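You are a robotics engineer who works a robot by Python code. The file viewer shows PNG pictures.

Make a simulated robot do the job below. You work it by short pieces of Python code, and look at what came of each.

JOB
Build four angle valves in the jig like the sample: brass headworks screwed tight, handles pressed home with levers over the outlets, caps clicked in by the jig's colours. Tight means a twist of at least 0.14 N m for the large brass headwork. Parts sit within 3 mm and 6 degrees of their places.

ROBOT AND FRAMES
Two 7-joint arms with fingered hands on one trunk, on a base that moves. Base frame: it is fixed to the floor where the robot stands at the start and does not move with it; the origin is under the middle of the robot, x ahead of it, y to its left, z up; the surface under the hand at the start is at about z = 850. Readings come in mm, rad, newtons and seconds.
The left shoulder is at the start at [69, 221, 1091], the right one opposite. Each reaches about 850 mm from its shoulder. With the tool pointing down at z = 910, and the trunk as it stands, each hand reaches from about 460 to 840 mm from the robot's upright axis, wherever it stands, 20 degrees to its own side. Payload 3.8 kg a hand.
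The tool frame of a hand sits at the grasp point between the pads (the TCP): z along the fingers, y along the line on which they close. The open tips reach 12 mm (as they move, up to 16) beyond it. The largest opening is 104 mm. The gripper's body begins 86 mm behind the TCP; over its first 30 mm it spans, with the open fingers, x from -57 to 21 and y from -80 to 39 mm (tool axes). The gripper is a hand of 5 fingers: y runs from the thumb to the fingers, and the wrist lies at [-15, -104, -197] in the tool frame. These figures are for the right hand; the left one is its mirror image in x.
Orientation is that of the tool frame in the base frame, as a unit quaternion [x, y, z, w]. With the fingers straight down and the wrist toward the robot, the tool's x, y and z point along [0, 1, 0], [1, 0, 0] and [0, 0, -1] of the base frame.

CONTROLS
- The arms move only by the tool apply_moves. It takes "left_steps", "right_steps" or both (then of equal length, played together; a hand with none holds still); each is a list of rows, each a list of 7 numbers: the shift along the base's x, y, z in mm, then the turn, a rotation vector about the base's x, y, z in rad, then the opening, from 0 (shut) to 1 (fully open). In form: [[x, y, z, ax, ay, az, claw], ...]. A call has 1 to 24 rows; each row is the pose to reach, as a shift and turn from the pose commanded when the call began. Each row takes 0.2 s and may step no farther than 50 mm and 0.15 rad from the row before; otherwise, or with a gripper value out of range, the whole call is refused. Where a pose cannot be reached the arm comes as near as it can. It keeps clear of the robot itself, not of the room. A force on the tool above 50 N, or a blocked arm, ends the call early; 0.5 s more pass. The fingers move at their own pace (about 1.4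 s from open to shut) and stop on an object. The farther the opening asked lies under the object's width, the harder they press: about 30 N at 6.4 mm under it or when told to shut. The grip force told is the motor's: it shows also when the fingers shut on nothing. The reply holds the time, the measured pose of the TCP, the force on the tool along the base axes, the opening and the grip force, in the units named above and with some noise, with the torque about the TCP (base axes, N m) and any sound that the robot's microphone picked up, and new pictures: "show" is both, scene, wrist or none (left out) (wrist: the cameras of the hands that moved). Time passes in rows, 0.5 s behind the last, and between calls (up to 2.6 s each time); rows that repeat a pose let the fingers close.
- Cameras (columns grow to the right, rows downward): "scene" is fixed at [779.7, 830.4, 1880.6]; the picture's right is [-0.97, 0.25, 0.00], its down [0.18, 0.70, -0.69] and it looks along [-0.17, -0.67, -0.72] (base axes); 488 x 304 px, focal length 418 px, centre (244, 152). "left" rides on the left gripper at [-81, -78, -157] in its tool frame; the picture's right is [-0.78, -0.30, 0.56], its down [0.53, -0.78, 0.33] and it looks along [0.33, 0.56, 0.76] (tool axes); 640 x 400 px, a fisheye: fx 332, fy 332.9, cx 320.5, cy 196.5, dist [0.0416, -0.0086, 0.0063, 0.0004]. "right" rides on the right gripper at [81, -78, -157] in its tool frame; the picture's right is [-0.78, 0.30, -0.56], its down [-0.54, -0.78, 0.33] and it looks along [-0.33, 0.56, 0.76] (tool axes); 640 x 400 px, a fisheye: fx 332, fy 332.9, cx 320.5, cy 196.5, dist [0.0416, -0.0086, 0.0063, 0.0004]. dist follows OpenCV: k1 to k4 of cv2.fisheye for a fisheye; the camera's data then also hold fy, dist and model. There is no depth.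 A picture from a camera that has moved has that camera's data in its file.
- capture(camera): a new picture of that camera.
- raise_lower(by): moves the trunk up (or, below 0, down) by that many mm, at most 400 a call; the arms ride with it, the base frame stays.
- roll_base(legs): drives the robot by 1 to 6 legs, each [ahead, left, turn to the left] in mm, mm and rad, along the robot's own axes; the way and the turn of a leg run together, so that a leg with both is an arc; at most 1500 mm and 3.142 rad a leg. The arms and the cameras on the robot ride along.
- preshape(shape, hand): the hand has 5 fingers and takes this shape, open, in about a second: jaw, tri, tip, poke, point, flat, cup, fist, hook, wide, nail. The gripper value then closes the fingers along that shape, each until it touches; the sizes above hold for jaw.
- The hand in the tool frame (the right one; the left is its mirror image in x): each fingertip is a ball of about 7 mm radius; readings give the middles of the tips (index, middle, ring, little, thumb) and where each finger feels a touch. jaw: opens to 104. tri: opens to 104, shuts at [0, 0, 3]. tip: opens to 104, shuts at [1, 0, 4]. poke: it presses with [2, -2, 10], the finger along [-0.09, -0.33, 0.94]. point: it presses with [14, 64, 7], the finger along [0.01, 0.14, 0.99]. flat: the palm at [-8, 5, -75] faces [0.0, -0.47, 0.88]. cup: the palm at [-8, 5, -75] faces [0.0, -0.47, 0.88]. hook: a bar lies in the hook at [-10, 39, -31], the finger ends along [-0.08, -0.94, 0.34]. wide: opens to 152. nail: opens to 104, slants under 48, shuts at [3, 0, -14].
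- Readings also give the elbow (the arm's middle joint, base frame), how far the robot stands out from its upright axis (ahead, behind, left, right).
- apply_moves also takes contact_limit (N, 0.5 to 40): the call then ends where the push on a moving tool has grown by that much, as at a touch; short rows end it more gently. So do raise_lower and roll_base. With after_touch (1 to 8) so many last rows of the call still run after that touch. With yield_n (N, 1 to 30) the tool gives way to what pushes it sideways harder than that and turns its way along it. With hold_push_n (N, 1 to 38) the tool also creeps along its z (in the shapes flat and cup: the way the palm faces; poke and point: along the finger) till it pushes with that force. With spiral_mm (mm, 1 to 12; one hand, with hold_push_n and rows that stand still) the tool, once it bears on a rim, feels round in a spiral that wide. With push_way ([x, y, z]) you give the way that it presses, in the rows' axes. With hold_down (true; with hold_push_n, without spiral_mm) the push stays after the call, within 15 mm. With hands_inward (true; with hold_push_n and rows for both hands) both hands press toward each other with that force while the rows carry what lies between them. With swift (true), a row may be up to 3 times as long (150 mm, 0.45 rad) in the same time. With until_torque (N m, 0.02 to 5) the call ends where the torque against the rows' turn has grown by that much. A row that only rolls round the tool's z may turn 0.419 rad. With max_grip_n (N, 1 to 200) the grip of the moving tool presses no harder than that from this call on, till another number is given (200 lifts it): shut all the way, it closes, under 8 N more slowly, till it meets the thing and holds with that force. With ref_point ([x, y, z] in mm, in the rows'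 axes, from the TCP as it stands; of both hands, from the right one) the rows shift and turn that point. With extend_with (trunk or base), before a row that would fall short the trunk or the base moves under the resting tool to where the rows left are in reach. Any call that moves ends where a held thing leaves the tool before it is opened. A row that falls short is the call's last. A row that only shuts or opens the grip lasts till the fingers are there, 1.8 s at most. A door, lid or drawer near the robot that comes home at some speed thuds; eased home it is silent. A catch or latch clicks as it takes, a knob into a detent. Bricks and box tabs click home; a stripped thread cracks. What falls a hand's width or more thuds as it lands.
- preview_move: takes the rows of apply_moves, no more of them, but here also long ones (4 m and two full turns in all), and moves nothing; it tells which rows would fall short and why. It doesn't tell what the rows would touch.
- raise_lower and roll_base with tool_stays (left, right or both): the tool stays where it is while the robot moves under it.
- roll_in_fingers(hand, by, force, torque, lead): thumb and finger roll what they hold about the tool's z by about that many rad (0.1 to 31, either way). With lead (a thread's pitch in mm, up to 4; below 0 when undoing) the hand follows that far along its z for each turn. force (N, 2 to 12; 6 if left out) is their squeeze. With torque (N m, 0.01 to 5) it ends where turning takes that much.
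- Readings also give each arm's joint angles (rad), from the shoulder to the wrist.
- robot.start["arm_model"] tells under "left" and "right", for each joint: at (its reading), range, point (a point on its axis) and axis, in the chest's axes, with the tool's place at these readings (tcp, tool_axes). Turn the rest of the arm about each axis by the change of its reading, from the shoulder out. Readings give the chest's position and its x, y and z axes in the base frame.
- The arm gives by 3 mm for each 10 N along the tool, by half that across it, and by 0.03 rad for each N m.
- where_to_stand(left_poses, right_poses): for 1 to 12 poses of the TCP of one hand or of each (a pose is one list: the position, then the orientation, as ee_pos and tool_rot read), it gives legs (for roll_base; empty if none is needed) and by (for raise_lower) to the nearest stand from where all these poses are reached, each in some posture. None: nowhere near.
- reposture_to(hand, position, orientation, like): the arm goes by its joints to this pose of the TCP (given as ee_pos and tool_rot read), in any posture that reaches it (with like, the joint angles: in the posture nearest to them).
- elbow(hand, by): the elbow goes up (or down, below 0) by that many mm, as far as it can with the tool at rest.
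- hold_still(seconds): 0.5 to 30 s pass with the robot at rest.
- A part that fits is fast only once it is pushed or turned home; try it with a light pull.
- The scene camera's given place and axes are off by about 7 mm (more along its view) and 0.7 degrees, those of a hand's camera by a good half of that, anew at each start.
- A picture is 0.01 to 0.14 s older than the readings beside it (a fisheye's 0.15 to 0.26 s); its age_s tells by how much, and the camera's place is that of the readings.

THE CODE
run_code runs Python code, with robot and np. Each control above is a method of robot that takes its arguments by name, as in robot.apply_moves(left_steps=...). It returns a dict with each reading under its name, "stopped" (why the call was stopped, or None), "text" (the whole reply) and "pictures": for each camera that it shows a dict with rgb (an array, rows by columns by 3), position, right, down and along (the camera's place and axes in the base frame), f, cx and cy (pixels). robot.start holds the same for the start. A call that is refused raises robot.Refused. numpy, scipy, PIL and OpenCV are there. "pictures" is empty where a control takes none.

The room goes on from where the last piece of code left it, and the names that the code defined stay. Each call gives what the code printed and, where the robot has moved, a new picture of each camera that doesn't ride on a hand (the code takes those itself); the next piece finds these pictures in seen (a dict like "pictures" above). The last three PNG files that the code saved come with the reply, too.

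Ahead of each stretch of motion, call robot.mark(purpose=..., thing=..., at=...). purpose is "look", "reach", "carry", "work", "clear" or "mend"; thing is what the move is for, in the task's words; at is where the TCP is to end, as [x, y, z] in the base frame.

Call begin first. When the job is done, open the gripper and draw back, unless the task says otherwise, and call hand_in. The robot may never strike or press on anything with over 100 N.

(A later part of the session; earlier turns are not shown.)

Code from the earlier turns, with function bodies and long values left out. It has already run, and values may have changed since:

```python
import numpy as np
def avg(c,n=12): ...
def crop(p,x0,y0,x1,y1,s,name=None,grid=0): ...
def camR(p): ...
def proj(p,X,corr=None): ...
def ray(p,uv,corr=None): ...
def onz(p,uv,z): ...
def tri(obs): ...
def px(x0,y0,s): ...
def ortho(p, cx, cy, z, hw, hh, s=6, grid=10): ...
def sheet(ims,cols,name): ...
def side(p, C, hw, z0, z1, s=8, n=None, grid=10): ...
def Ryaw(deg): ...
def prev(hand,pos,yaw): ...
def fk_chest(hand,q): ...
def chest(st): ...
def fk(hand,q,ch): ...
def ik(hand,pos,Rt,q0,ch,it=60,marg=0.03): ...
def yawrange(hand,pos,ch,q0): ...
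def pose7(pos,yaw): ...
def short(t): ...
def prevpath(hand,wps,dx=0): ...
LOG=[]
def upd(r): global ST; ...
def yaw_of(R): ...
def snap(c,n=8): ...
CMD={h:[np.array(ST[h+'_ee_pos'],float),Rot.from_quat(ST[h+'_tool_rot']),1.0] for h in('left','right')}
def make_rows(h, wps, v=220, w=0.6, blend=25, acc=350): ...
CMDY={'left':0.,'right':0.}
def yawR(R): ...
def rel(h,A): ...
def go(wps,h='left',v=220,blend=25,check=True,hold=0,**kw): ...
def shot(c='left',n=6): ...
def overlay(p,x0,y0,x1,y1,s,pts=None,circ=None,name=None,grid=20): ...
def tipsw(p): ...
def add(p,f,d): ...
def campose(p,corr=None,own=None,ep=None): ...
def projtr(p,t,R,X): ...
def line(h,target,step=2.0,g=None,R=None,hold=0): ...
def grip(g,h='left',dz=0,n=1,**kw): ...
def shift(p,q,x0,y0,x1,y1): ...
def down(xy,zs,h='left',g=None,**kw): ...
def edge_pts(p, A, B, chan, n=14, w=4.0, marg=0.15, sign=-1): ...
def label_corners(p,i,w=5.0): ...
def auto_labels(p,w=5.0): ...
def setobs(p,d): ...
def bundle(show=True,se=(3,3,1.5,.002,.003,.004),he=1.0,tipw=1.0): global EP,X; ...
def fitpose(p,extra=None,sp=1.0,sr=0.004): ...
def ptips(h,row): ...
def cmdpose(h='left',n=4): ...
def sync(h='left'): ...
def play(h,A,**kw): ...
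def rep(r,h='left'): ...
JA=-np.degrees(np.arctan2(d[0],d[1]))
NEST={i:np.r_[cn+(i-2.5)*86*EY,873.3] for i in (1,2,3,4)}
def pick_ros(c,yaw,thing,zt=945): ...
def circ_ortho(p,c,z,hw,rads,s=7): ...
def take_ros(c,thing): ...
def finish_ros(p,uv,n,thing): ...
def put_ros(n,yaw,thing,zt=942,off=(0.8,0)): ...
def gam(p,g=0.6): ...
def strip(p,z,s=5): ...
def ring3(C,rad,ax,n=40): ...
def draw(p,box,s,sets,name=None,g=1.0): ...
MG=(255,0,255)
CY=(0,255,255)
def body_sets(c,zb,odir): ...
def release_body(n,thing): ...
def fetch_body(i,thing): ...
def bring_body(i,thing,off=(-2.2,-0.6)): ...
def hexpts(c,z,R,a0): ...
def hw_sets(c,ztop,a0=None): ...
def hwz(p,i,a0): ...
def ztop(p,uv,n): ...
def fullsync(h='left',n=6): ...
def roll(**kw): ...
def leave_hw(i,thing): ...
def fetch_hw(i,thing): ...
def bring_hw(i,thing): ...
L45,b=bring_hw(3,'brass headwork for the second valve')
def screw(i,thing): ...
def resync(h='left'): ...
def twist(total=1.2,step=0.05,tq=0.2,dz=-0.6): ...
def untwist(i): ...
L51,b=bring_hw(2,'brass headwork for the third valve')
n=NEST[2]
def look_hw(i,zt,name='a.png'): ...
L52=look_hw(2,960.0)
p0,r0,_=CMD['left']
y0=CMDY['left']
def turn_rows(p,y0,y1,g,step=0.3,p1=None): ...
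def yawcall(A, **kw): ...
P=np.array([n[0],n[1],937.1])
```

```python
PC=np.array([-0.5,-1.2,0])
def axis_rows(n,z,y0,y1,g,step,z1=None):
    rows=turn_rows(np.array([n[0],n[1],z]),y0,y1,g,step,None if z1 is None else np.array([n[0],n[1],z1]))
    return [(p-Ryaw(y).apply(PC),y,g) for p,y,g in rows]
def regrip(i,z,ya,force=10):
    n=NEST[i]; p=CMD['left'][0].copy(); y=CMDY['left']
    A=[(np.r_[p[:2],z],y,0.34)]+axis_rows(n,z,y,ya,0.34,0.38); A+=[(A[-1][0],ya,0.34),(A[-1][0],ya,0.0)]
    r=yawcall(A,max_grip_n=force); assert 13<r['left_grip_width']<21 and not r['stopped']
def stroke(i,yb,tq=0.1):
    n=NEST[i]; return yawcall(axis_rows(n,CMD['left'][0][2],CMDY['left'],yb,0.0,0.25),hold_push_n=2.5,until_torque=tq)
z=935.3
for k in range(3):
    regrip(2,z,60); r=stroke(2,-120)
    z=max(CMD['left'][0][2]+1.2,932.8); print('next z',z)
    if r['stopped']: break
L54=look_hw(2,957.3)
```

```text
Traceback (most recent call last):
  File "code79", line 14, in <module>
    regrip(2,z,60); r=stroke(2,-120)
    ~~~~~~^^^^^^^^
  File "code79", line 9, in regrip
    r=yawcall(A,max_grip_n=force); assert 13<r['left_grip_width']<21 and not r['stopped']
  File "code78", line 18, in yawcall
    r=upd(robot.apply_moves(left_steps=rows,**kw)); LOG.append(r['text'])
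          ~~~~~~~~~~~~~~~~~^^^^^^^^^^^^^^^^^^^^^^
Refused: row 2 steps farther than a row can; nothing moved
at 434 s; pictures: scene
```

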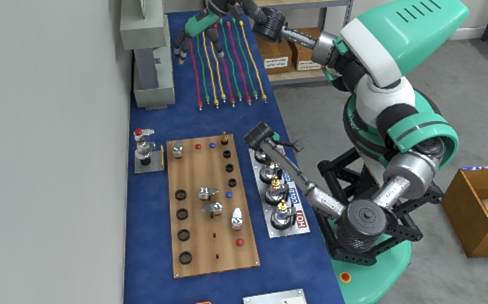

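```python
def regrip(i,z,ya,force=10):
    n=NEST[i]; P=np.array([n[0],n[1],z]); y=CMDY['left']
    A=[(P,y,0.0),(P,y,0.34)]+turn_rows(P,y,ya,0.34,0.38)+[(P,ya,0.34),(P,ya,0.0)]
    r=yawcall(A,max_grip_n=force); assert 13<r['left_grip_width']<21 and not r['stopped']
def stroke(i,yb,tq=0.1):
    return yawcall(turn_rows(CMD['left'][0].copy(),CMDY['left'],yb,0.0,0.25),hold_push_n=2.5,until_torque=tq)
z=935.3
for k in range(3):
    regrip(2,z,60); r=stroke(2,-120)
    z=max(CMD['left'][0][2]+1.2,932.8); print('next z',z)
    if r['stopped']: break
L54=look_hw(2,957.3)
```

```text
t 439.9 | cmd [486.6  12.7 935.3] pos [486.2, 13.0, 936.1] yaw 60.1 tilt [-0.  -0.1] F [-0.03, 0.22, -0.06] T [0.04, -0.01, -0.02] w 17.3 gf 10.0
   > left_touch: [[-1.2, 9.4, 4.6], -, -, -, [-0.2, -12.3, 2.1]]
t 443.2 | cmd [486.   12.7 933.1] pos [485.2, 12.4, 934.1] yaw -120.0 tilt [ 0.4 -0.5] F [-0.3, -0.1, 3.2] T [0.0, 0.03, 0.03] w 17.3 gf 9.7
   > left_touch: [[-1.4, 10.0, 3.8], -, -, -, [0.3, -11.8, 2.3]]
next z 934.265
t 448.5 | cmd [486.6  12.7 934.3] pos [486.5, 12.5, 934.9] yaw 60.0 tilt [-0.2  0.1] F [-0.02, 0.26, 0.21] T [0.0, 0.03, 0.0] w 17.5 gf 9.6
   > left_touch: [[0.1, 9.5, 3.4], -, -, -, [0.0, -12.6, 3.2]]
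t 451.7 | cmd [486.7  12.9 931.7] pos [487.0, 12.3, 932.7] yaw -119.8 tilt [ 0.6 -0.5] F [-0.5, -1.3, 2.7] T [-0.03, 0.04, 0.04] w 17.4 gf 9.8
   > left_touch: [[-0.6, 11.6, 4.7], -, -, -, [-0.3, -11.8, 2.9]]
next z 932.8950000000001
t 456.9 | cmd [486.6  12.7 932.9] pos [487.1, 12.7, 933.2] yaw 60.1 tilt [0.1 0.2] F [0.36, 0.7, 0.91] T [0.1, -0.01, -0.03] w 14.3 gf 9.5
   > left_touch: [[-1.4, 11.7, 5.7], -, -, -, [0.1, -11.6, 3.0]]
t 460.2 | cmd [486.6  12.5 932.2] pos [486.2, 11.4, 933.2] yaw -119.8 tilt [ 0.3 -0.1] F [0.7, -0.9, 2.3] T [-0.07, 0.04, 0.07] w 13.6 gf 9.8
   > left_touch: [[-1.4, 10.1, 5.3], -, -, -, [-1.2, -13.0, 3.0]]
next z 933.385
fitpose n 13 [-1.86 -0.4  -1.05] [-0.07  0.32  1.67] rms 1.29
at 460 s; pictures: scene, a.png
```

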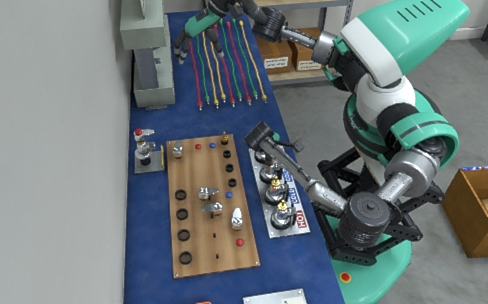

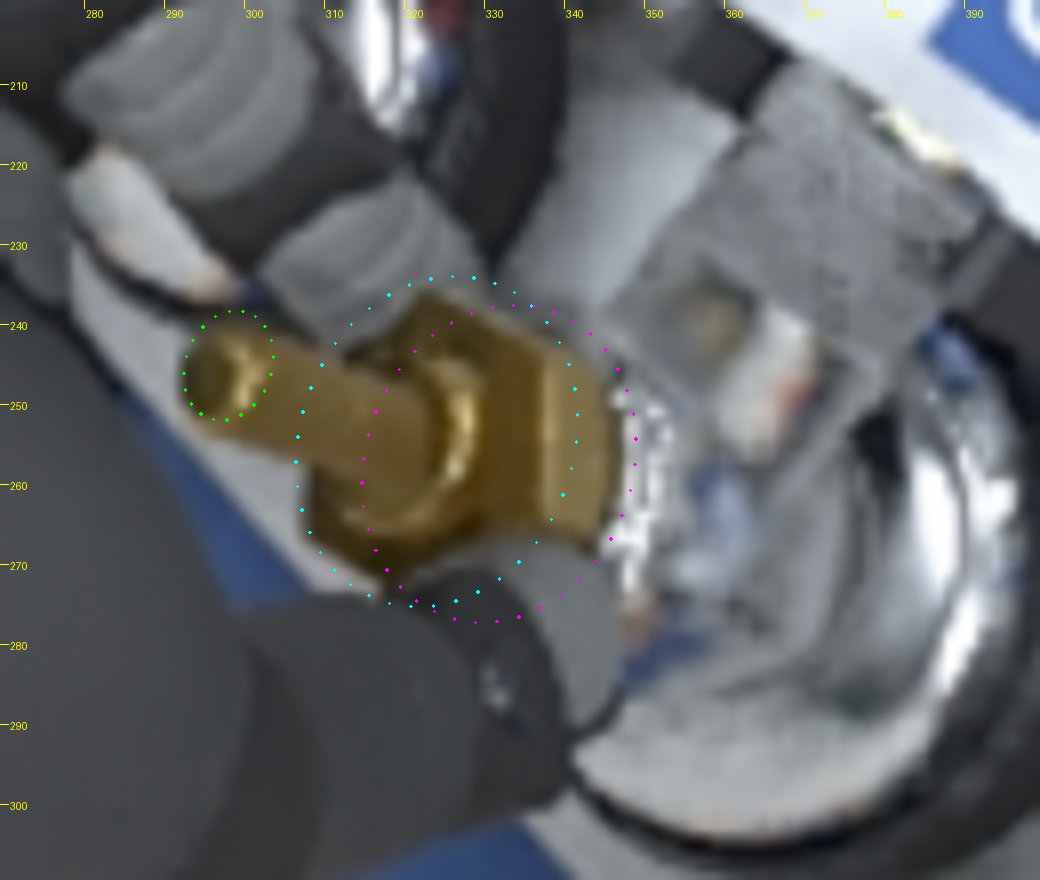

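```python
regrip(2,933.3,4,force=20)
r=twist(total=1.68,step=0.07,tq=0.2,dz=-0.4)
L55=look_hw(2,957.3)
```

```text
t 464.8 | cmd [486.6  12.7 933.3] pos [485.8, 12.5, 933.8] yaw 4.2 tilt [-0.1 -0.1] F [-0.12, -0.06, 0.32] T [0.0, -0.08, 0.03] w 14.9 gf 19.7
   > left_touch: [[-3.1, 11.7, 5.7], -, -, -, [-1.1, -10.5, 2.9]]
yaw cmd -92.3 meas -92.1 tilt [0.21 0.65]
[486.65  13.17 933.11]
t 470.6 | cmd [486.7  13.2 933.1] pos [487.8, 11.2, 934.3] yaw -92.1 tilt [ 0.2 -0.2] F [0.1, -0.7, 3.1] T [-0.1, 0.03, 0.04] w 15.2 gf 19.8
   > left_touch: [[-2.9, 12.3, 5.9], -, -, -, [-3.0, -10.8, 3.3]]
fitpose n 12 [-0.97 -0.37 -0.02] [-0.    0.18  0.15] rms 1.53
at 471 s; pictures: scene, a.png
```

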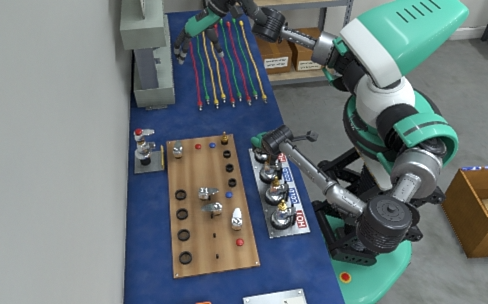

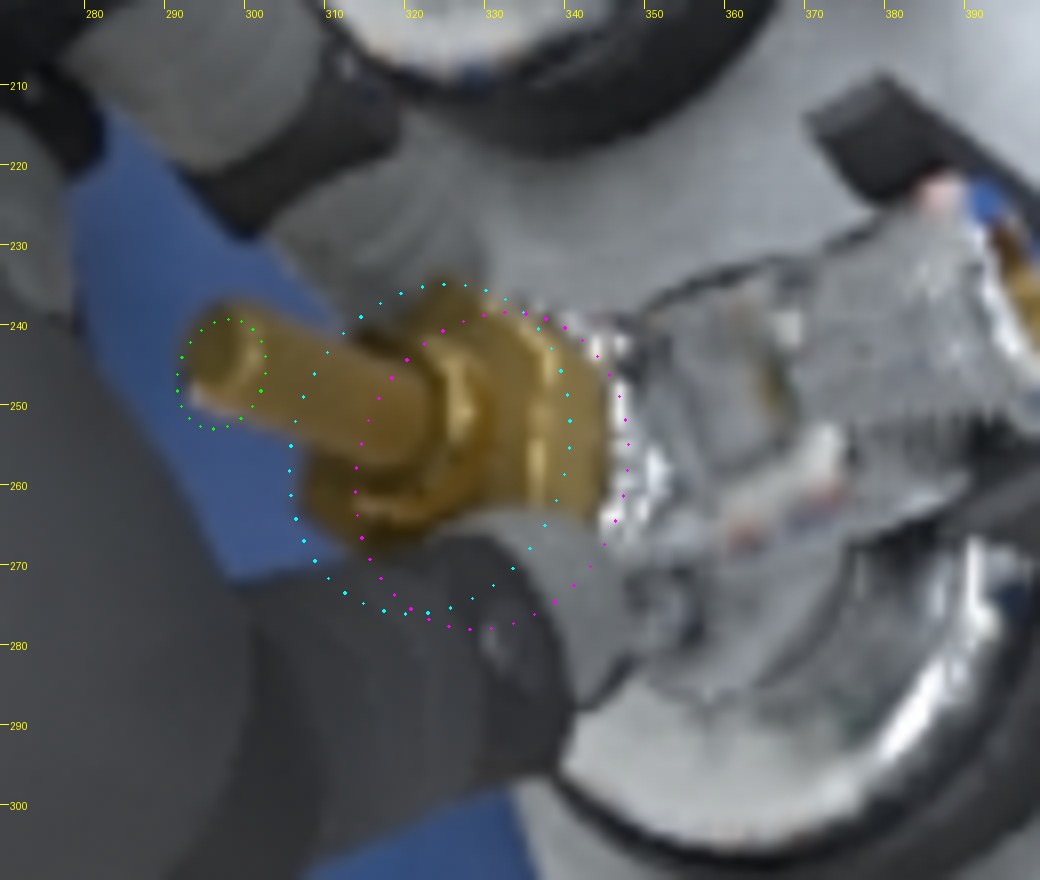

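```python
r=twist(total=1.26,step=0.07,tq=0.18,dz=0.0)
L56=look_hw(2,957.3)
```

```text
yaw cmd -163.7 meas -164.3 tilt [-0.24  0.06]
[486.93  12.55 932.99]
t 474.6 | cmd [486.9  12.5 933. ] pos [485.6, 14.1, 934.6] yaw -164.3 tilt [-0.9 -0.5] F [-1.5, -0.2, 2.3] T [0.01, 0.04, 0.07] w 14.9 gf 21.0
   > left_touch: [[0.3, 11.7, 4.9], -, -, -, [-0.5, -11.0, 3.3]]
fitpose n 5 [-0.35 -0.19 -0.21] [-0.13  0.07 -0.1 ] rms 1.18
at 475 s; pictures: scene, a.png
```

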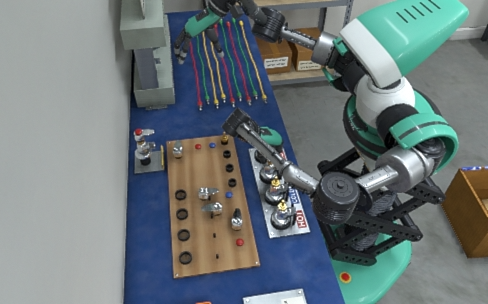

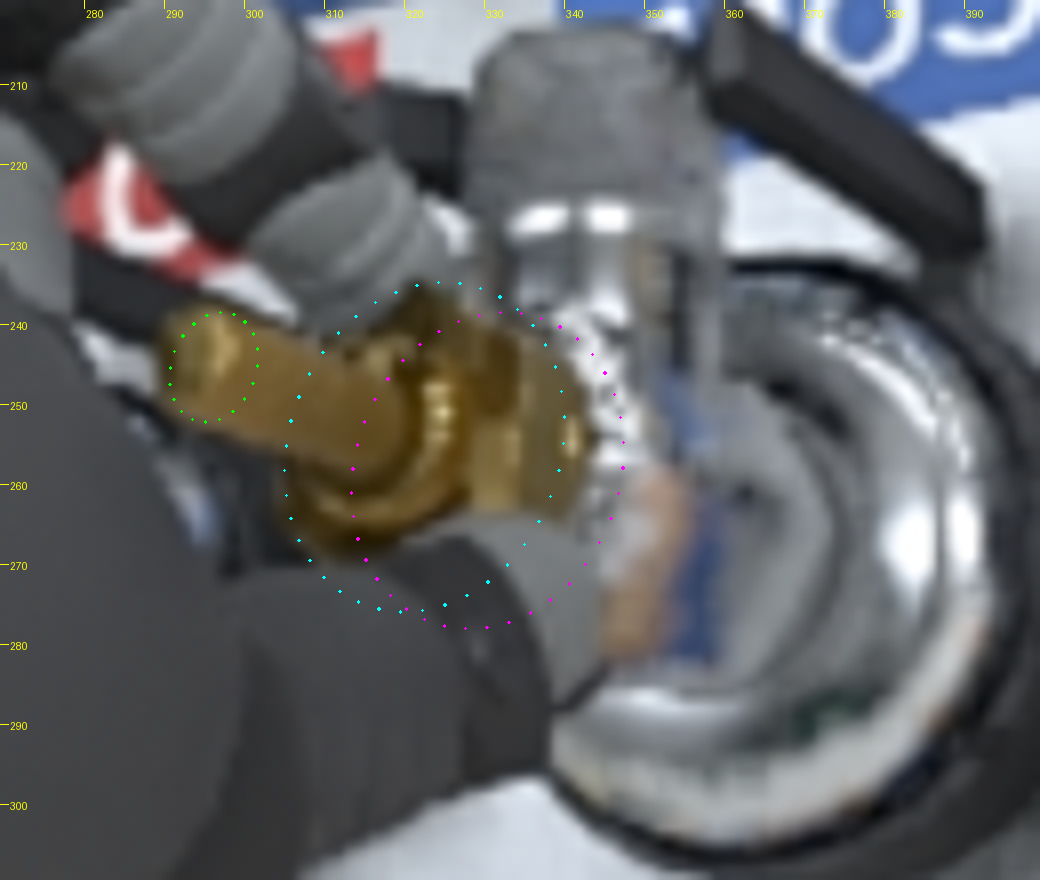

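```python
resync()
regrip(2,933.4,18,force=20)
r=twist(total=1.68,step=0.07,tq=0.2,dz=-0.4)
L57=look_hw(2,957.3)
```

```text
t 479.9 | cmd [486.6  12.7 933.4] pos [486.0, 13.9, 932.8] yaw 17.8 tilt [-0.3 -0.5] F [-0.08, 0.09, 0.54] T [0.0, -0.03, -0.03] w 15.8 gf 8.3
   > left_touch: [[-0.1, 11.8, 5.7], -, -, -, [0.6, -11.1, 3.1]]
yaw cmd -69.8 meas -69.8 tilt [-0.07  0.4 ]
[486.64  11.52 934.75]
t 486.3 | cmd [486.6  11.5 934.7] pos [486.7, 10.8, 935.0] yaw -69.8 tilt [-0.1 -0.2] F [-0.6, -2.0, 0.8] T [0.01, -0.04, 0.14] w 14.5 gf 19.6
   STOP stopped in row 23 (left hand): the torque grew by the amount asked; the commanded pose is now the measured one
   > left_touch: [[-0.3, 12.3, 5.7], -, -, -, [-1.7, -9.6, 3.3]]
fitpose n 10 [0.83 0.74 1.09] [ 0.16 -0.18 -0.59] rms 0.29
at 486 s; pictures: scene, a.png
```

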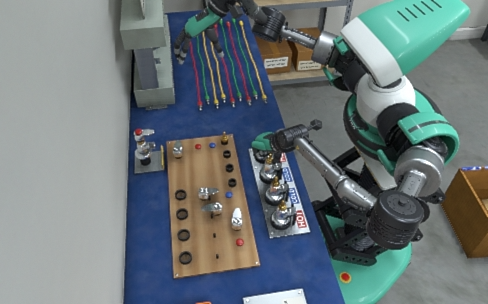

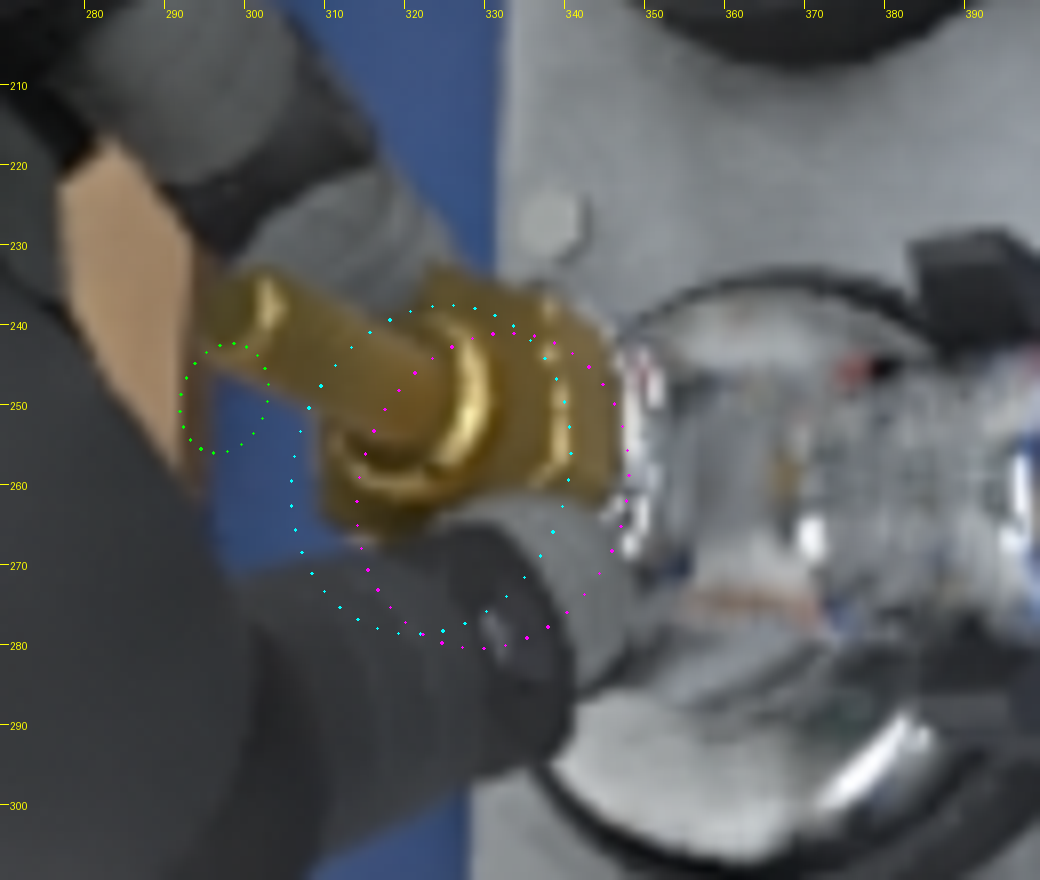

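```python
r=twist(total=0.72,step=0.03,tq=0.11,dz=0.0)
print(r['text'].split('right_ee')[0])
L58=look_hw(2,957.3)
```

```text
yaw cmd -76.0 meas -74.4 tilt [-0.18  0.17]
[486.6   11.43 935.31]
t 487.9 | cmd [486.6  11.4 935.3] pos [487.0, 11.0, 934.0] yaw -74.4 tilt [0.2 0.1] F [0.1, -3.9, 1.0] T [-0.05, -0.04, 0.24] w 14.6 gf 19.5
   STOP stopped in row 4 (left hand): the torque grew by the amount asked; the commanded pose is now the measured one
   > left_touch: [[-3.1, 12.8, 6.5], -, -, -, [-1.1, -10.6, 3.5]]
time: 487.9
left_ee_pos: [487.0, 11.0, 934.0]
left_tool_rot: [0.991, 0.136, 0.002, -0.001]
left_ft_force: [0.1, -3.9, 1.0]
left_wrist_torque: [-0.05, -0.04, 0.24]
left_grip_width: 14.6
left_grasp_force: 19.5
left_shape: tip
left_fingertips: [[-1.6, 15.9, 4.2], [7.8, -2.0, -58.7], [25.5, -3.9, -64.9], [36.4, -6.3, -70.1], [-3.2, -14.9, 3.3]]
left_touch: [[-3.1, 12.8, 6.5], -, -, -, [-1.1, -10.6, 3.5]]
left_joint angles: [2.056, 0.855, -1.751, 2.166, 1.751, -0.85, -0.016]
left_elbow: [352.4, 420.3, 1151.8]

fitpose n 10 [ 0.54 -0.28  0.86] [-0.16 -0.16 -0.13] rms 0.17
at 488 s; pictures: scene, a.png
```

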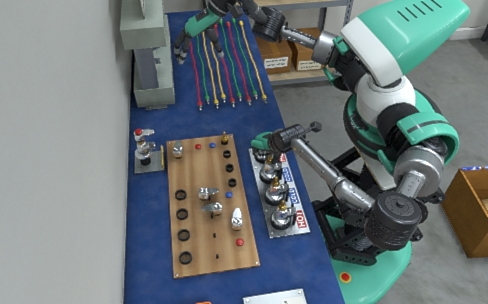

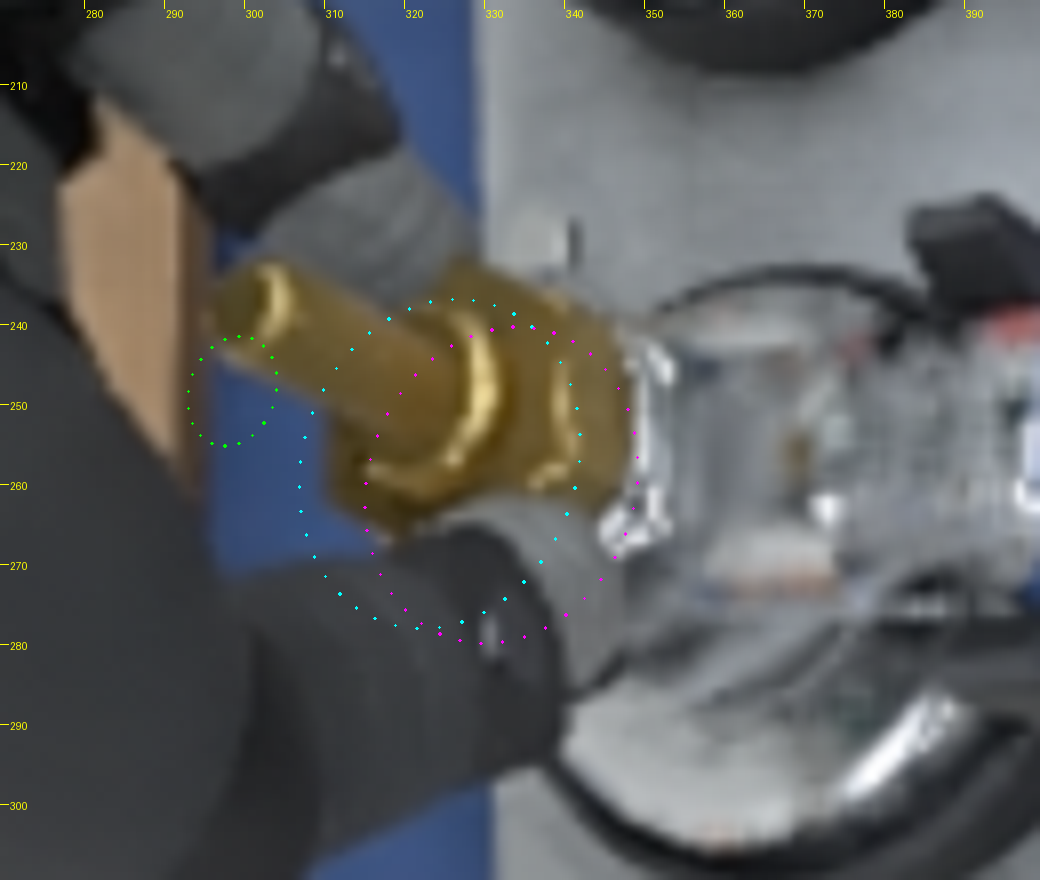

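```python
CMD['left'][1]=Ryaw(CMDY['left']); sync()
robot.mark(purpose='clear',thing='brass headwork for the third valve',at=[n[0],n[1],978])
untwist(2); resync()
L59=leave_hw(2,'brass headwork for the third valve')
resync()
a=fetch_hw(1,'brass headwork for the right valve'); L60,b=bring_hw(1,'brass headwork for the right valve'); a.save('c.png'); b.save('b.png')
```

```text
t 489.7 | cmd [486.6  12.7 935.3] pos [486.8, 11.6, 934.7] yaw -67.0 tilt [ 0.  -0.1] F [-0.5, -0.6, 0.5] T [0.01, 0.03, -0.04] w 35.5 gf 0.1
t 491.0 | cmd [486.6  12.7 978. ] pos [487.6, 13.7, 978.0] yaw -67.0 tilt [ 0.  -0.1] F [-0.7, -0.3, 0.1] T [-0.01, -0.01, -0.02] w 36.4 gf 0.1
fitpose n 10 [-0.31  0.15 -0.06] [0.01 0.07 0.07] rms 0.17
t 494.3 | cmd [ 590.6 -170.7  922. ] pos [591.2, -170.6, 922.0] yaw -64.7 tilt [0.  0.4] F [0.5, 0.4, 0.1] T [-0.01, 0.03, 0.01] w 36.4 gf 0.1
t 496.5 | cmd [ 590.6 -170.7  882.2] pos [590.0, -170.9, 882.1] yaw -64.7 tilt [0.  0.4] F [0.1, -0.1, -0.6] T [-0.03, -0.01, 0.02] w 36.4 gf 0.1
t 498.3 | cmd [ 590.6 -170.7  882.2] pos [590.3, -170.8, 881.9] yaw -64.7 tilt [0.  0.4] F [-0.09, -0.02, 0.15] T [-0.02, 0.01, 0.0] w 19.4 gf 10.0
   > left_touch: [[-1.9, 9.9, 3.7], -, -, -, [0.5, -11.4, 2.9]]
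t 499.8 | cmd [ 590.6 -170.7  912. ] pos [591.6, -170.8, 912.4] yaw -64.7 tilt [0.  0.4] F [-0.4, -0.2, -0.7] T [0.02, 0.03, 0.0] w 18.0 gf 10.0
   > left_touch: [[-1.2, 11.6, 4.3], -, -, -, [-1.4, -11.1, 2.0]]
t 502.1 | cmd [480.  -72.4 955. ] pos [478.8, -71.2, 955.3] yaw -64.6 tilt [-0.1  0.4] F [-0.2, 0.1, -1.4] T [-0.01, -0.01, -0.04] w 18.0 gf 10.2
   > left_touch: [[-1.1, 11.0, 4.6], -, -, -, [-0.8, -10.3, 3.7]]
t 504.8 | cmd [479.9 -72.6 937.5] pos [480.1, -71.4, 938.4] yaw -64.8 tilt [-0.1  0.4] F [-0.2, 0.1, -0.6] T [-0.03, 0.01, -0.01] w 18.1 gf 9.8
   STOP stopped in row 11 (left hand): the force on the tool changed by as much as was asked; the commanded pose now lies on the row's line, as far along as the tool got
   > left_touch: [[0.5, 11.2, 4.1], -, -, -, [-1.6, -11.2, 2.5]]
fitpose n 6 [0.48 0.34 0.22] [ 0.08 -0.12 -0.07] rms 0.31
at 505 s; pictures: scene, a.png, c.png, b.png
```

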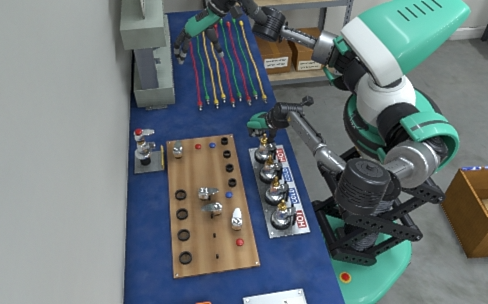

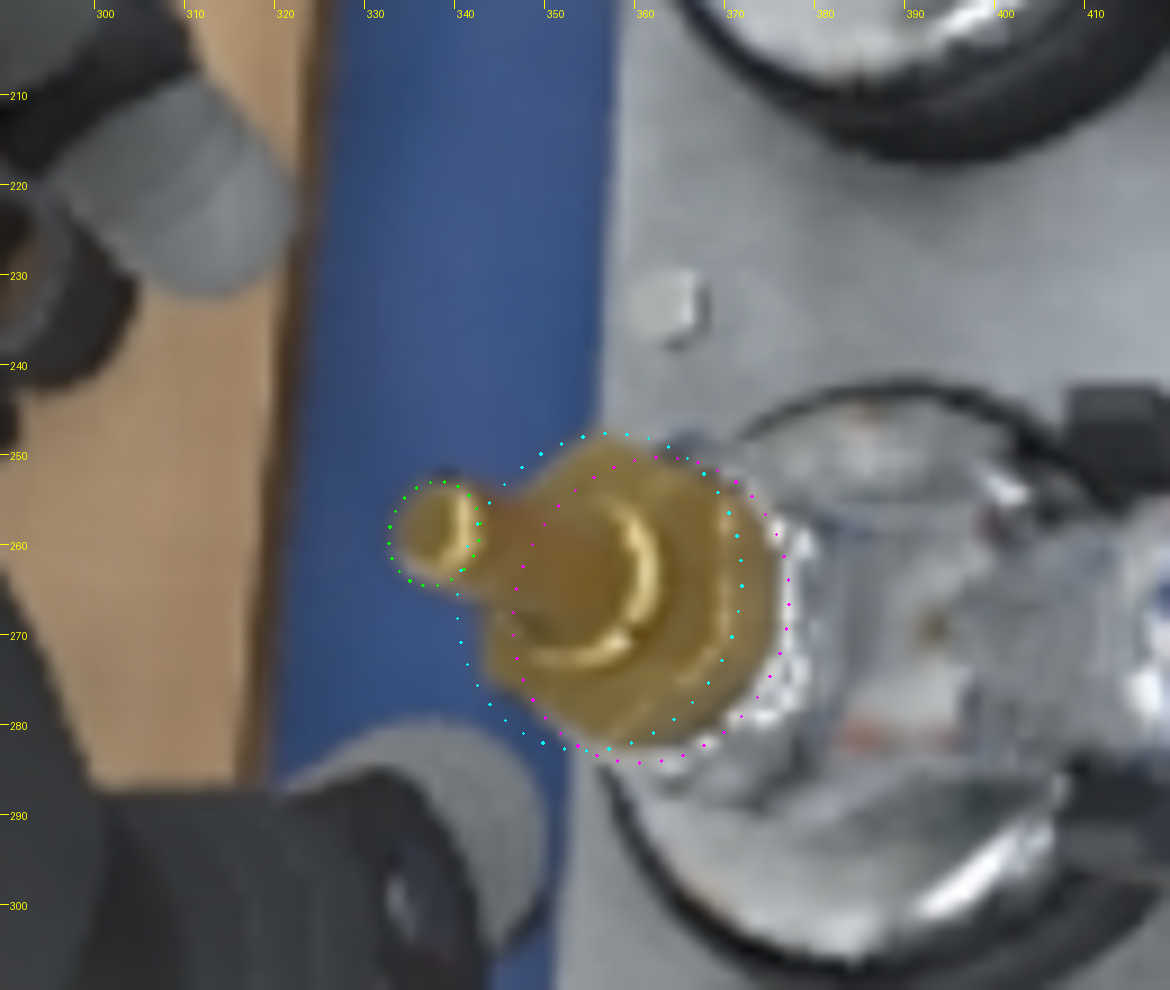

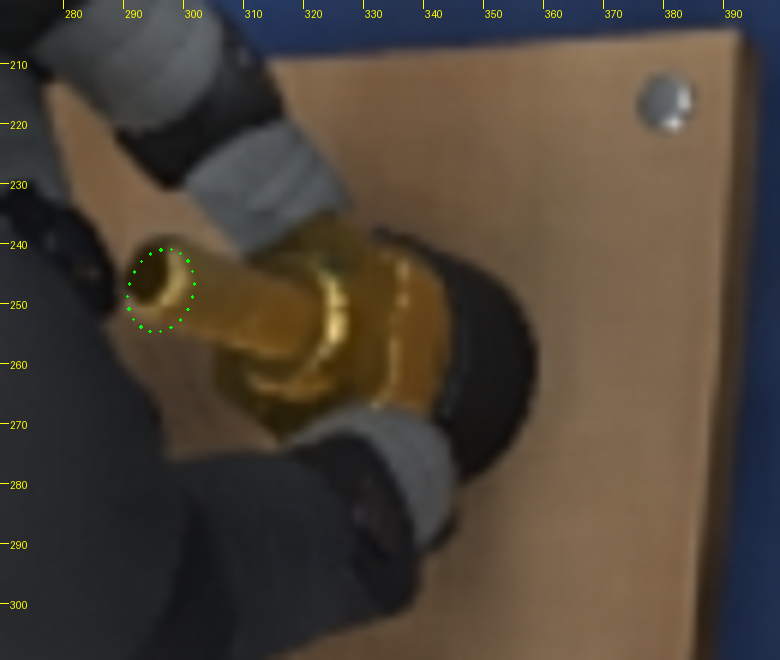

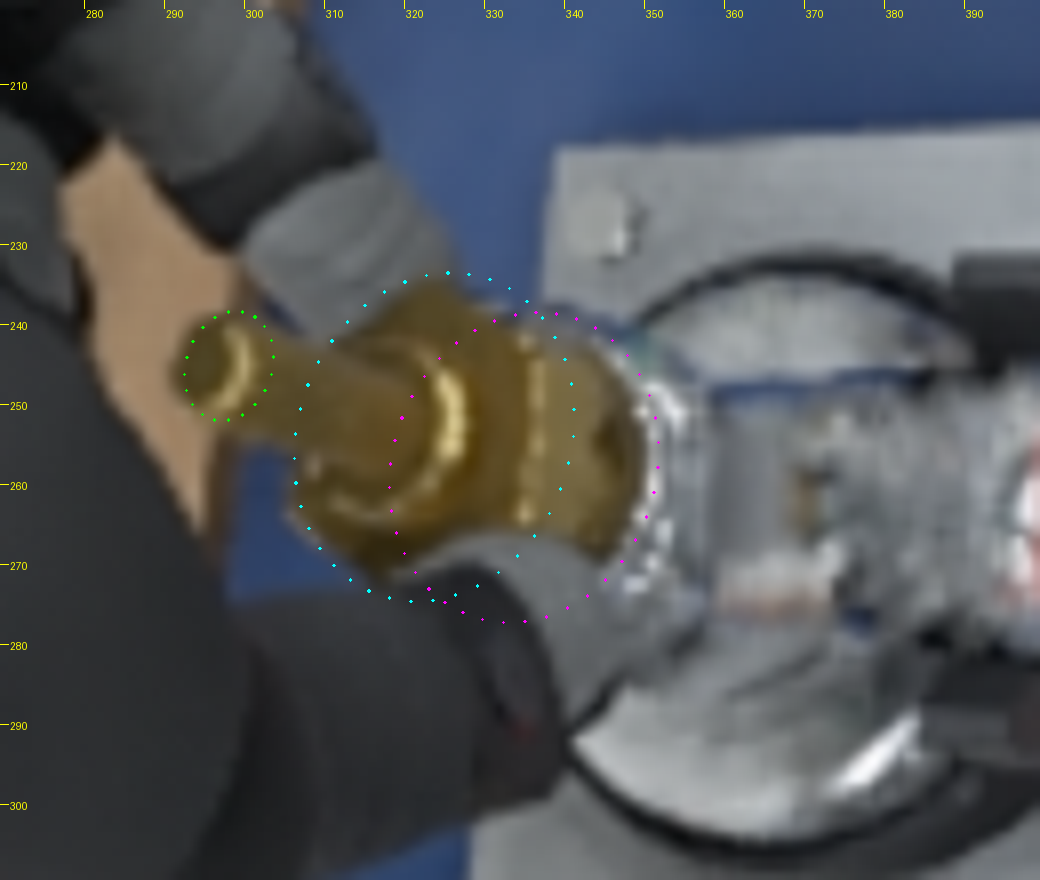

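```python
n=NEST[1]; p0,r0,_=CMD['left']; y0=CMDY['left']
t=robot.preview_move(left_steps=[[0,0,0,0,0,float(np.radians(y-y0)),0.3] for y in (-100,-140,-60,0,45,0,-60,-140)])['text']; print(t[:300])
assert t.startswith('every')
robot.mark(purpose='work',thing='brass headwork for the right valve',at=[n[0],n[1],933.5])
r=stroke(1,-140); z=CMD['left'][0][2]+1.2
for k in range(4):
    regrip(1,z,41); r=stroke(1,-140)
    z=max(CMD['left'][0][2]+1.4,933.8); print('next z',z)
    if r['stopped']: break
L61=look_hw(1,957.3)
```

```text
every row is in reach
left fingertips at the last pose, as now bent (base frame): [[469.0, -82.0, 934.0], [487.0, -78.0, 997.0], [499.0, -89.0, 1004.0], [508.0, -97.0, 1009.0], [492.0, -61.0, 935.0]]
t 506.7 | cmd [479.9 -72.  936.5] pos [480.8, -73.7, 937.7] yaw -140.3 tilt [ 0.3 -0.1] F [-0.1, -1.0, 0.9] T [-0.02, 0.02, 0.03] w 17.9 gf 9.8
   > left_touch: [[-1.3, 10.6, 5.2], -, -, -, [-1.4, -10.8, 2.7]]
t 511.9 | cmd [479.9 -73.1 937.7] pos [481.0, -74.2, 937.4] yaw 41.0 tilt [ 0.1 -0. ] F [0.15, 0.32, 0.49] T [-0.01, 0.02, 0.0] w 17.4 gf 10.3
   > left_touch: [[-1.1, 8.3, 3.9], -, -, -, [0.2, -12.4, 3.7]]
t 515.2 | cmd [480.  -73.4 934.6] pos [479.6, -73.4, 936.6] yaw -140.3 tilt [ 0.7 -0.2] F [-1.0, -0.3, 2.7] T [0.0, 0.01, 0.02] w 17.1 gf 10.3
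   > left_touch: [[-0.9, 9.7, 3.8], -, -, -, [-1.0, -13.3, 2.7]]
next z 936.035
t 520.8 | cmd [479.9 -73.1 936. ] pos [479.1, -72.3, 936.3] yaw 40.7 tilt [-0.  -0.1] F [-0.22, 0.22, 0.3] T [-0.03, 0.01, -0.01] w 20.7 gf 4.3
   > left_touch: [[-1.4, 11.6, 3.3], -, -, -, [0.5, -11.1, 3.5]]
t 524.2 | cmd [480.  -72.5 932.5] pos [479.0, -73.5, 934.0] yaw -140.1 tilt [ 0.2 -0.1] F [-1.0, 0.3, 3.5] T [-0.01, 0.04, 0.04] w 21.2 gf 9.9
   > left_touch: [[-1.0, 10.9, 3.9], -, -, -, [0.2, -11.1, 1.4]]
next z 933.9449999999998
t 529.9 | cmd [479.9 -73.1 933.9] pos [479.4, -74.1, 935.0] yaw 41.1 tilt [-0.2 -0.1] F [-0.02, 0.2, 0.33] T [-0.01, -0.01, -0.01] w 19.8 gf 4.6
   > left_touch: [[-0.5, 9.5, 3.6], -, -, -, [-0.5, -12.1, 1.9]]
t 533.2 | cmd [479.9 -73.6 931.7] pos [479.6, -74.4, 932.8] yaw -139.8 tilt [ 0.3 -0.2] F [-1.2, 0.9, 3.5] T [0.01, 0.01, 0.03] w 20.3 gf 9.5
   > left_touch: [[-1.3, 11.4, 4.3], -, -, -, [-1.1, -11.8, 2.9]]
next z 933.8
t 538.6 | cmd [479.9 -73.1 933.8] pos [479.7, -72.0, 934.7] yaw 41.0 tilt [-0.4 -0.1] F [-0.2, 0.08, 0.19] T [0.02, -0.03, 0.02] w 16.2 gf 9.8
   > left_touch: [[-1.1, 10.1, 5.0], -, -, -, [0.9, -12.4, 2.5]]
t 541.8 | cmd [479.3 -72.7 932.2] pos [480.3, -73.9, 932.6] yaw -140.1 tilt [ 0.3 -0.4] F [-1.7, -0.9, 3.3] T [-0.01, 0.04, 0.0] w 17.3 gf 9.7
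   > left_touch: [[-1.2, 10.5, 3.7], -, -, -, [0.2, -11.4, 2.7]]
next z 933.8
fitpose n 4 [-1.76  0.06  0.59] [0.06 0.56 2.27] rms 0.71
at 542 s; pictures: scene, a.png
```

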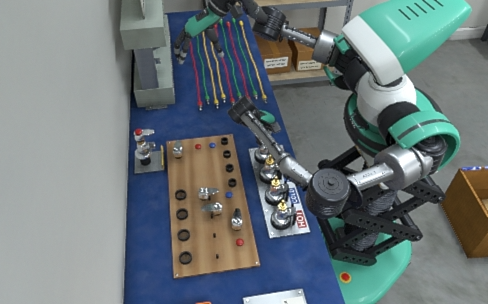

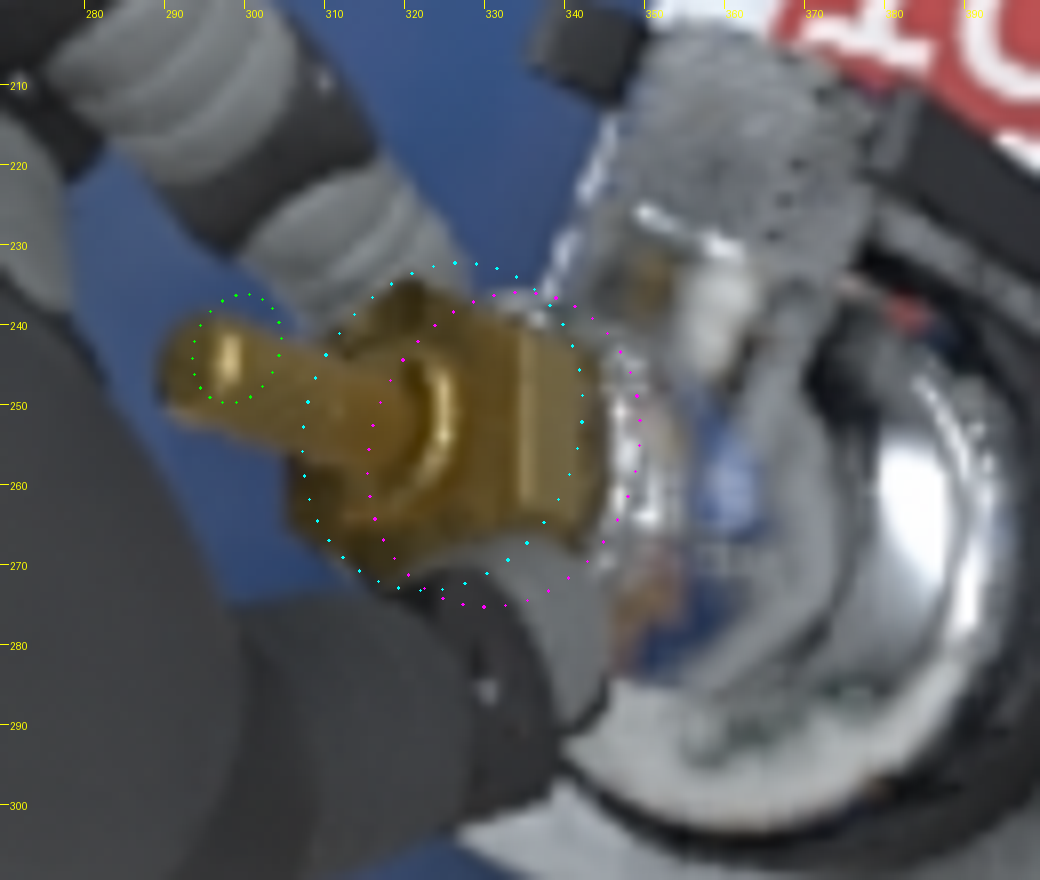

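```python
for k in range(2):
    regrip(1,933.8,39,force=14 if k==0 else 18); r=stroke(1,-140,tq=0.11)
    if r['stopped']: break
L62=look_hw(1,957.3)
```

```text
t 547.2 | cmd [479.9 -73.1 933.8] pos [481.1, -73.2, 934.4] yaw 39.1 tilt [-0.4 -0.2] F [-0.1, 0.23, 0.42] T [-0.01, 0.01, 0.02] w 16.4 gf 14.1
   > left_touch: [[-1.1, 9.4, 4.8], -, -, -, [0.2, -13.4, 3.1]]
t 550.4 | cmd [480.4 -73.3 932. ] pos [478.9, -73.2, 934.6] yaw -139.8 tilt [ 0.4 -0.2] F [-1.2, -1.9, 1.8] T [-0.06, 0.06, 0.0] w 16.6 gf 13.7
   > left_touch: [[-3.1, 10.0, 4.8], -, -, -, [-0.8, -12.7, 2.2]]
t 556.0 | cmd [479.9 -73.1 933.8] pos [479.3, -74.6, 934.2] yaw 38.8 tilt [-0.  -0.1] F [0.01, 0.16, 0.1] T [0.03, 0.0, 0.02] w 17.5 gf 18.1
   > left_touch: [[-2.9, 10.5, 3.7], -, -, -, [-0.7, -10.9, 2.7]]
t 559.3 | cmd [479.5 -72.7 932.1] pos [479.6, -73.7, 934.3] yaw -140.2 tilt [ 0.1 -0.2] F [1.1, -1.2, 3.1] T [-0.04, 0.08, 0.08] w 18.8 gf 18.0
   > left_touch: [[-4.3, 10.8, 5.1], -, -, -, [-4.0, -11.2, 2.9]]
fitpose n 7 [-0.58  0.25  0.35] [0.01 0.16 0.26] rms 0.31
at 559 s; pictures: scene, a.png
```

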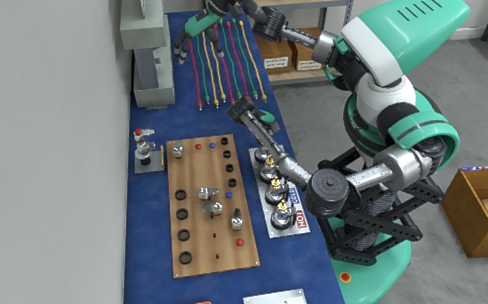

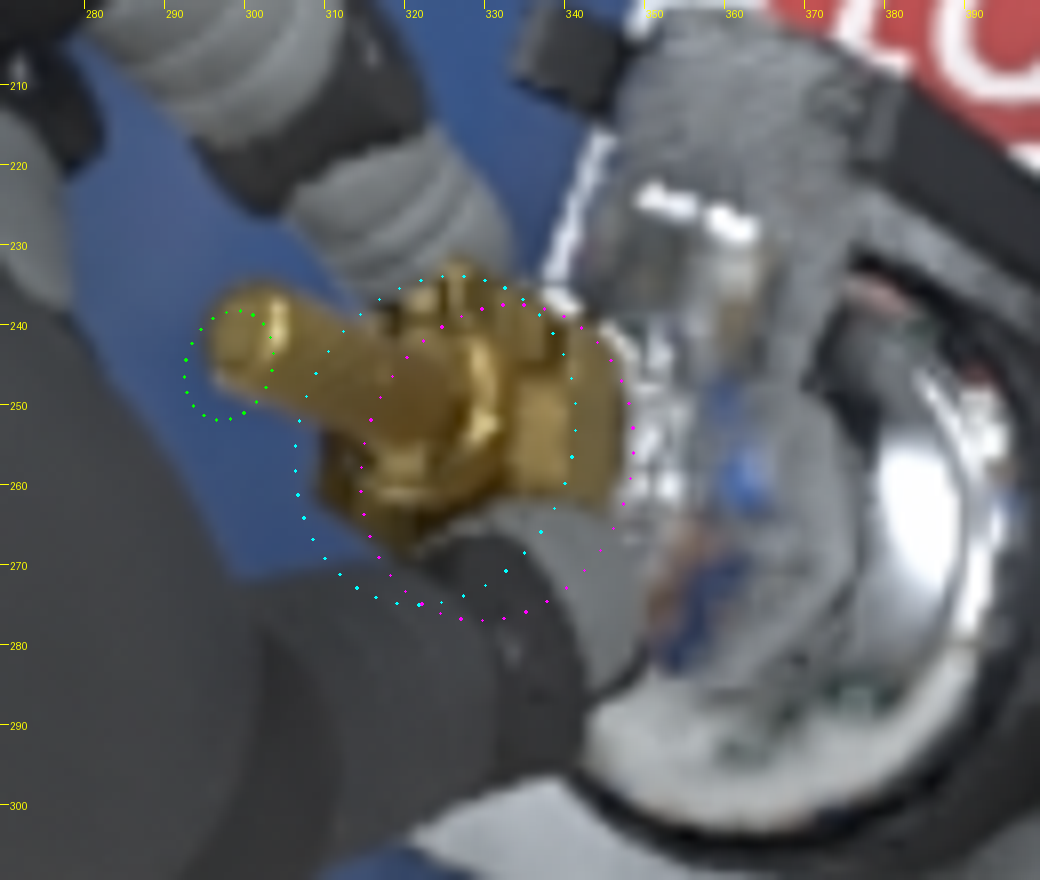

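```python
regrip(1,933.7,-19,force=20)
r=twist(total=1.68,step=0.07,tq=0.22,dz=-0.2)
L63=look_hw(1,957.3)
```

```text
t 564.0 | cmd [479.9 -73.1 933.7] pos [480.3, -74.0, 934.2] yaw -19.2 tilt [-0.1  0.2] F [0.18, 0.02, 0.07] T [-0.02, -0.02, 0.02] w 14.0 gf 20.4
   > left_touch: [[-0.9, 9.2, 4.1], -, -, -, [-0.2, -12.6, 2.9]]
yaw cmd -114.3 meas -115.4 tilt [0.19 0.65]
[480.14 -73.16 933.54]
t 569.2 | cmd [480.1 -73.2 933.5] pos [479.4, -73.7, 933.7] yaw -115.4 tilt [-0.  -0.1] F [-1.1, -1.9, 2.2] T [-0.07, -0.01, 0.07] w 13.6 gf 19.7
   > left_touch: [[-1.6, 10.1, 5.0], -, -, -, [0.5, -13.2, 3.2]]
fitpose n 4 [-1.26 -0.3   0.43] [-0.09  0.29  1.  ] rms 0.48
at 569 s; pictures: scene, a.png
```

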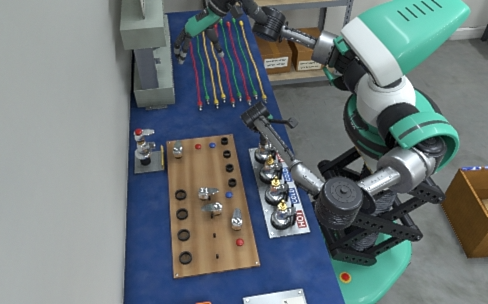

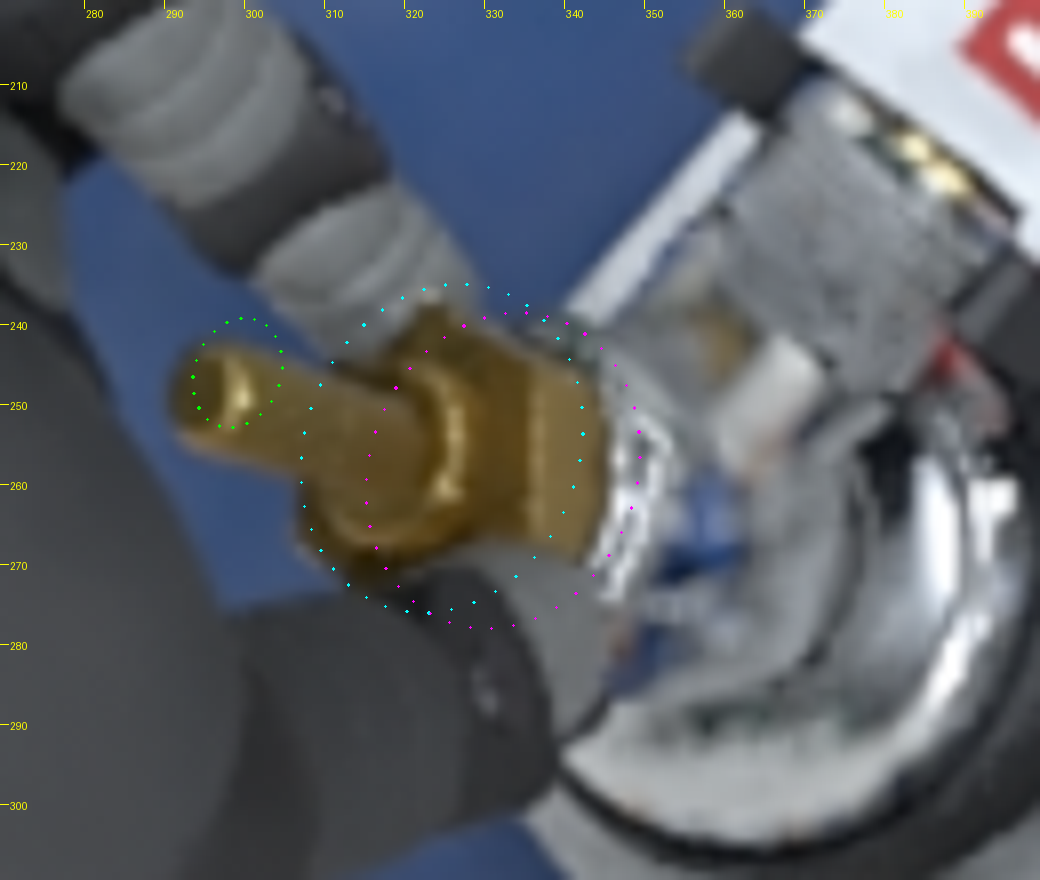

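```python
resync()
r=twist(total=0.77,step=0.07,tq=0.17,dz=0.0)
if not r['stopped']:
    y=CMDY['left']; resync()
    regrip(1,933.7,y+182,force=20)
    r=twist(total=1.68,step=0.07,tq=0.22,dz=-0.2)
L64=look_hw(1,957.3)
```

```text
yaw cmd -158.4 meas -159.2 tilt [0.83 0.28]
[480.22 -73.32 933.5 ]
t 571.7 | cmd [480.2 -73.3 933.5] pos [479.2, -73.9, 934.8] yaw -159.2 tilt [-0.2 -0.3] F [-2.2, -1.0, 1.4] T [-0.04, 0.11, 0.07] w 13.5 gf 20.0
   > left_touch: [[-1.7, 9.8, 5.4], -, -, -, [-0.6, -13.1, 2.8]]
t 576.7 | cmd [479.9 -73.1 933.7] pos [480.6, -71.6, 935.0] yaw 23.4 tilt [-0.5 -0.2] F [0.02, 0.11, 0.09] T [0.04, -0.03, 0.0] w 17.7 gf 19.5
   > left_touch: [[0.1, 9.9, 4.0], -, -, -, [-0.2, -12.4, 2.5]]
yaw cmd -73.5 meas -72.9 tilt [0.1  0.58]
[480.15 -72.98 933.81]
t 582.9 | cmd [480.2 -73.  933.8] pos [480.3, -71.8, 934.9] yaw -72.9 tilt [-0.1  0.5] F [-0.3, -1.9, 2.8] T [-0.08, 0.0, 0.04] w 15.4 gf 19.7
   > left_touch: [[-0.4, 11.8, 5.2], -, -, -, [-2.0, -11.7, 3.2]]
fitpose n 6 [0.03 0.36 0.57] [ 0.05 -0.   -0.01] rms 0.32
at 583 s; pictures: scene, a.png
```

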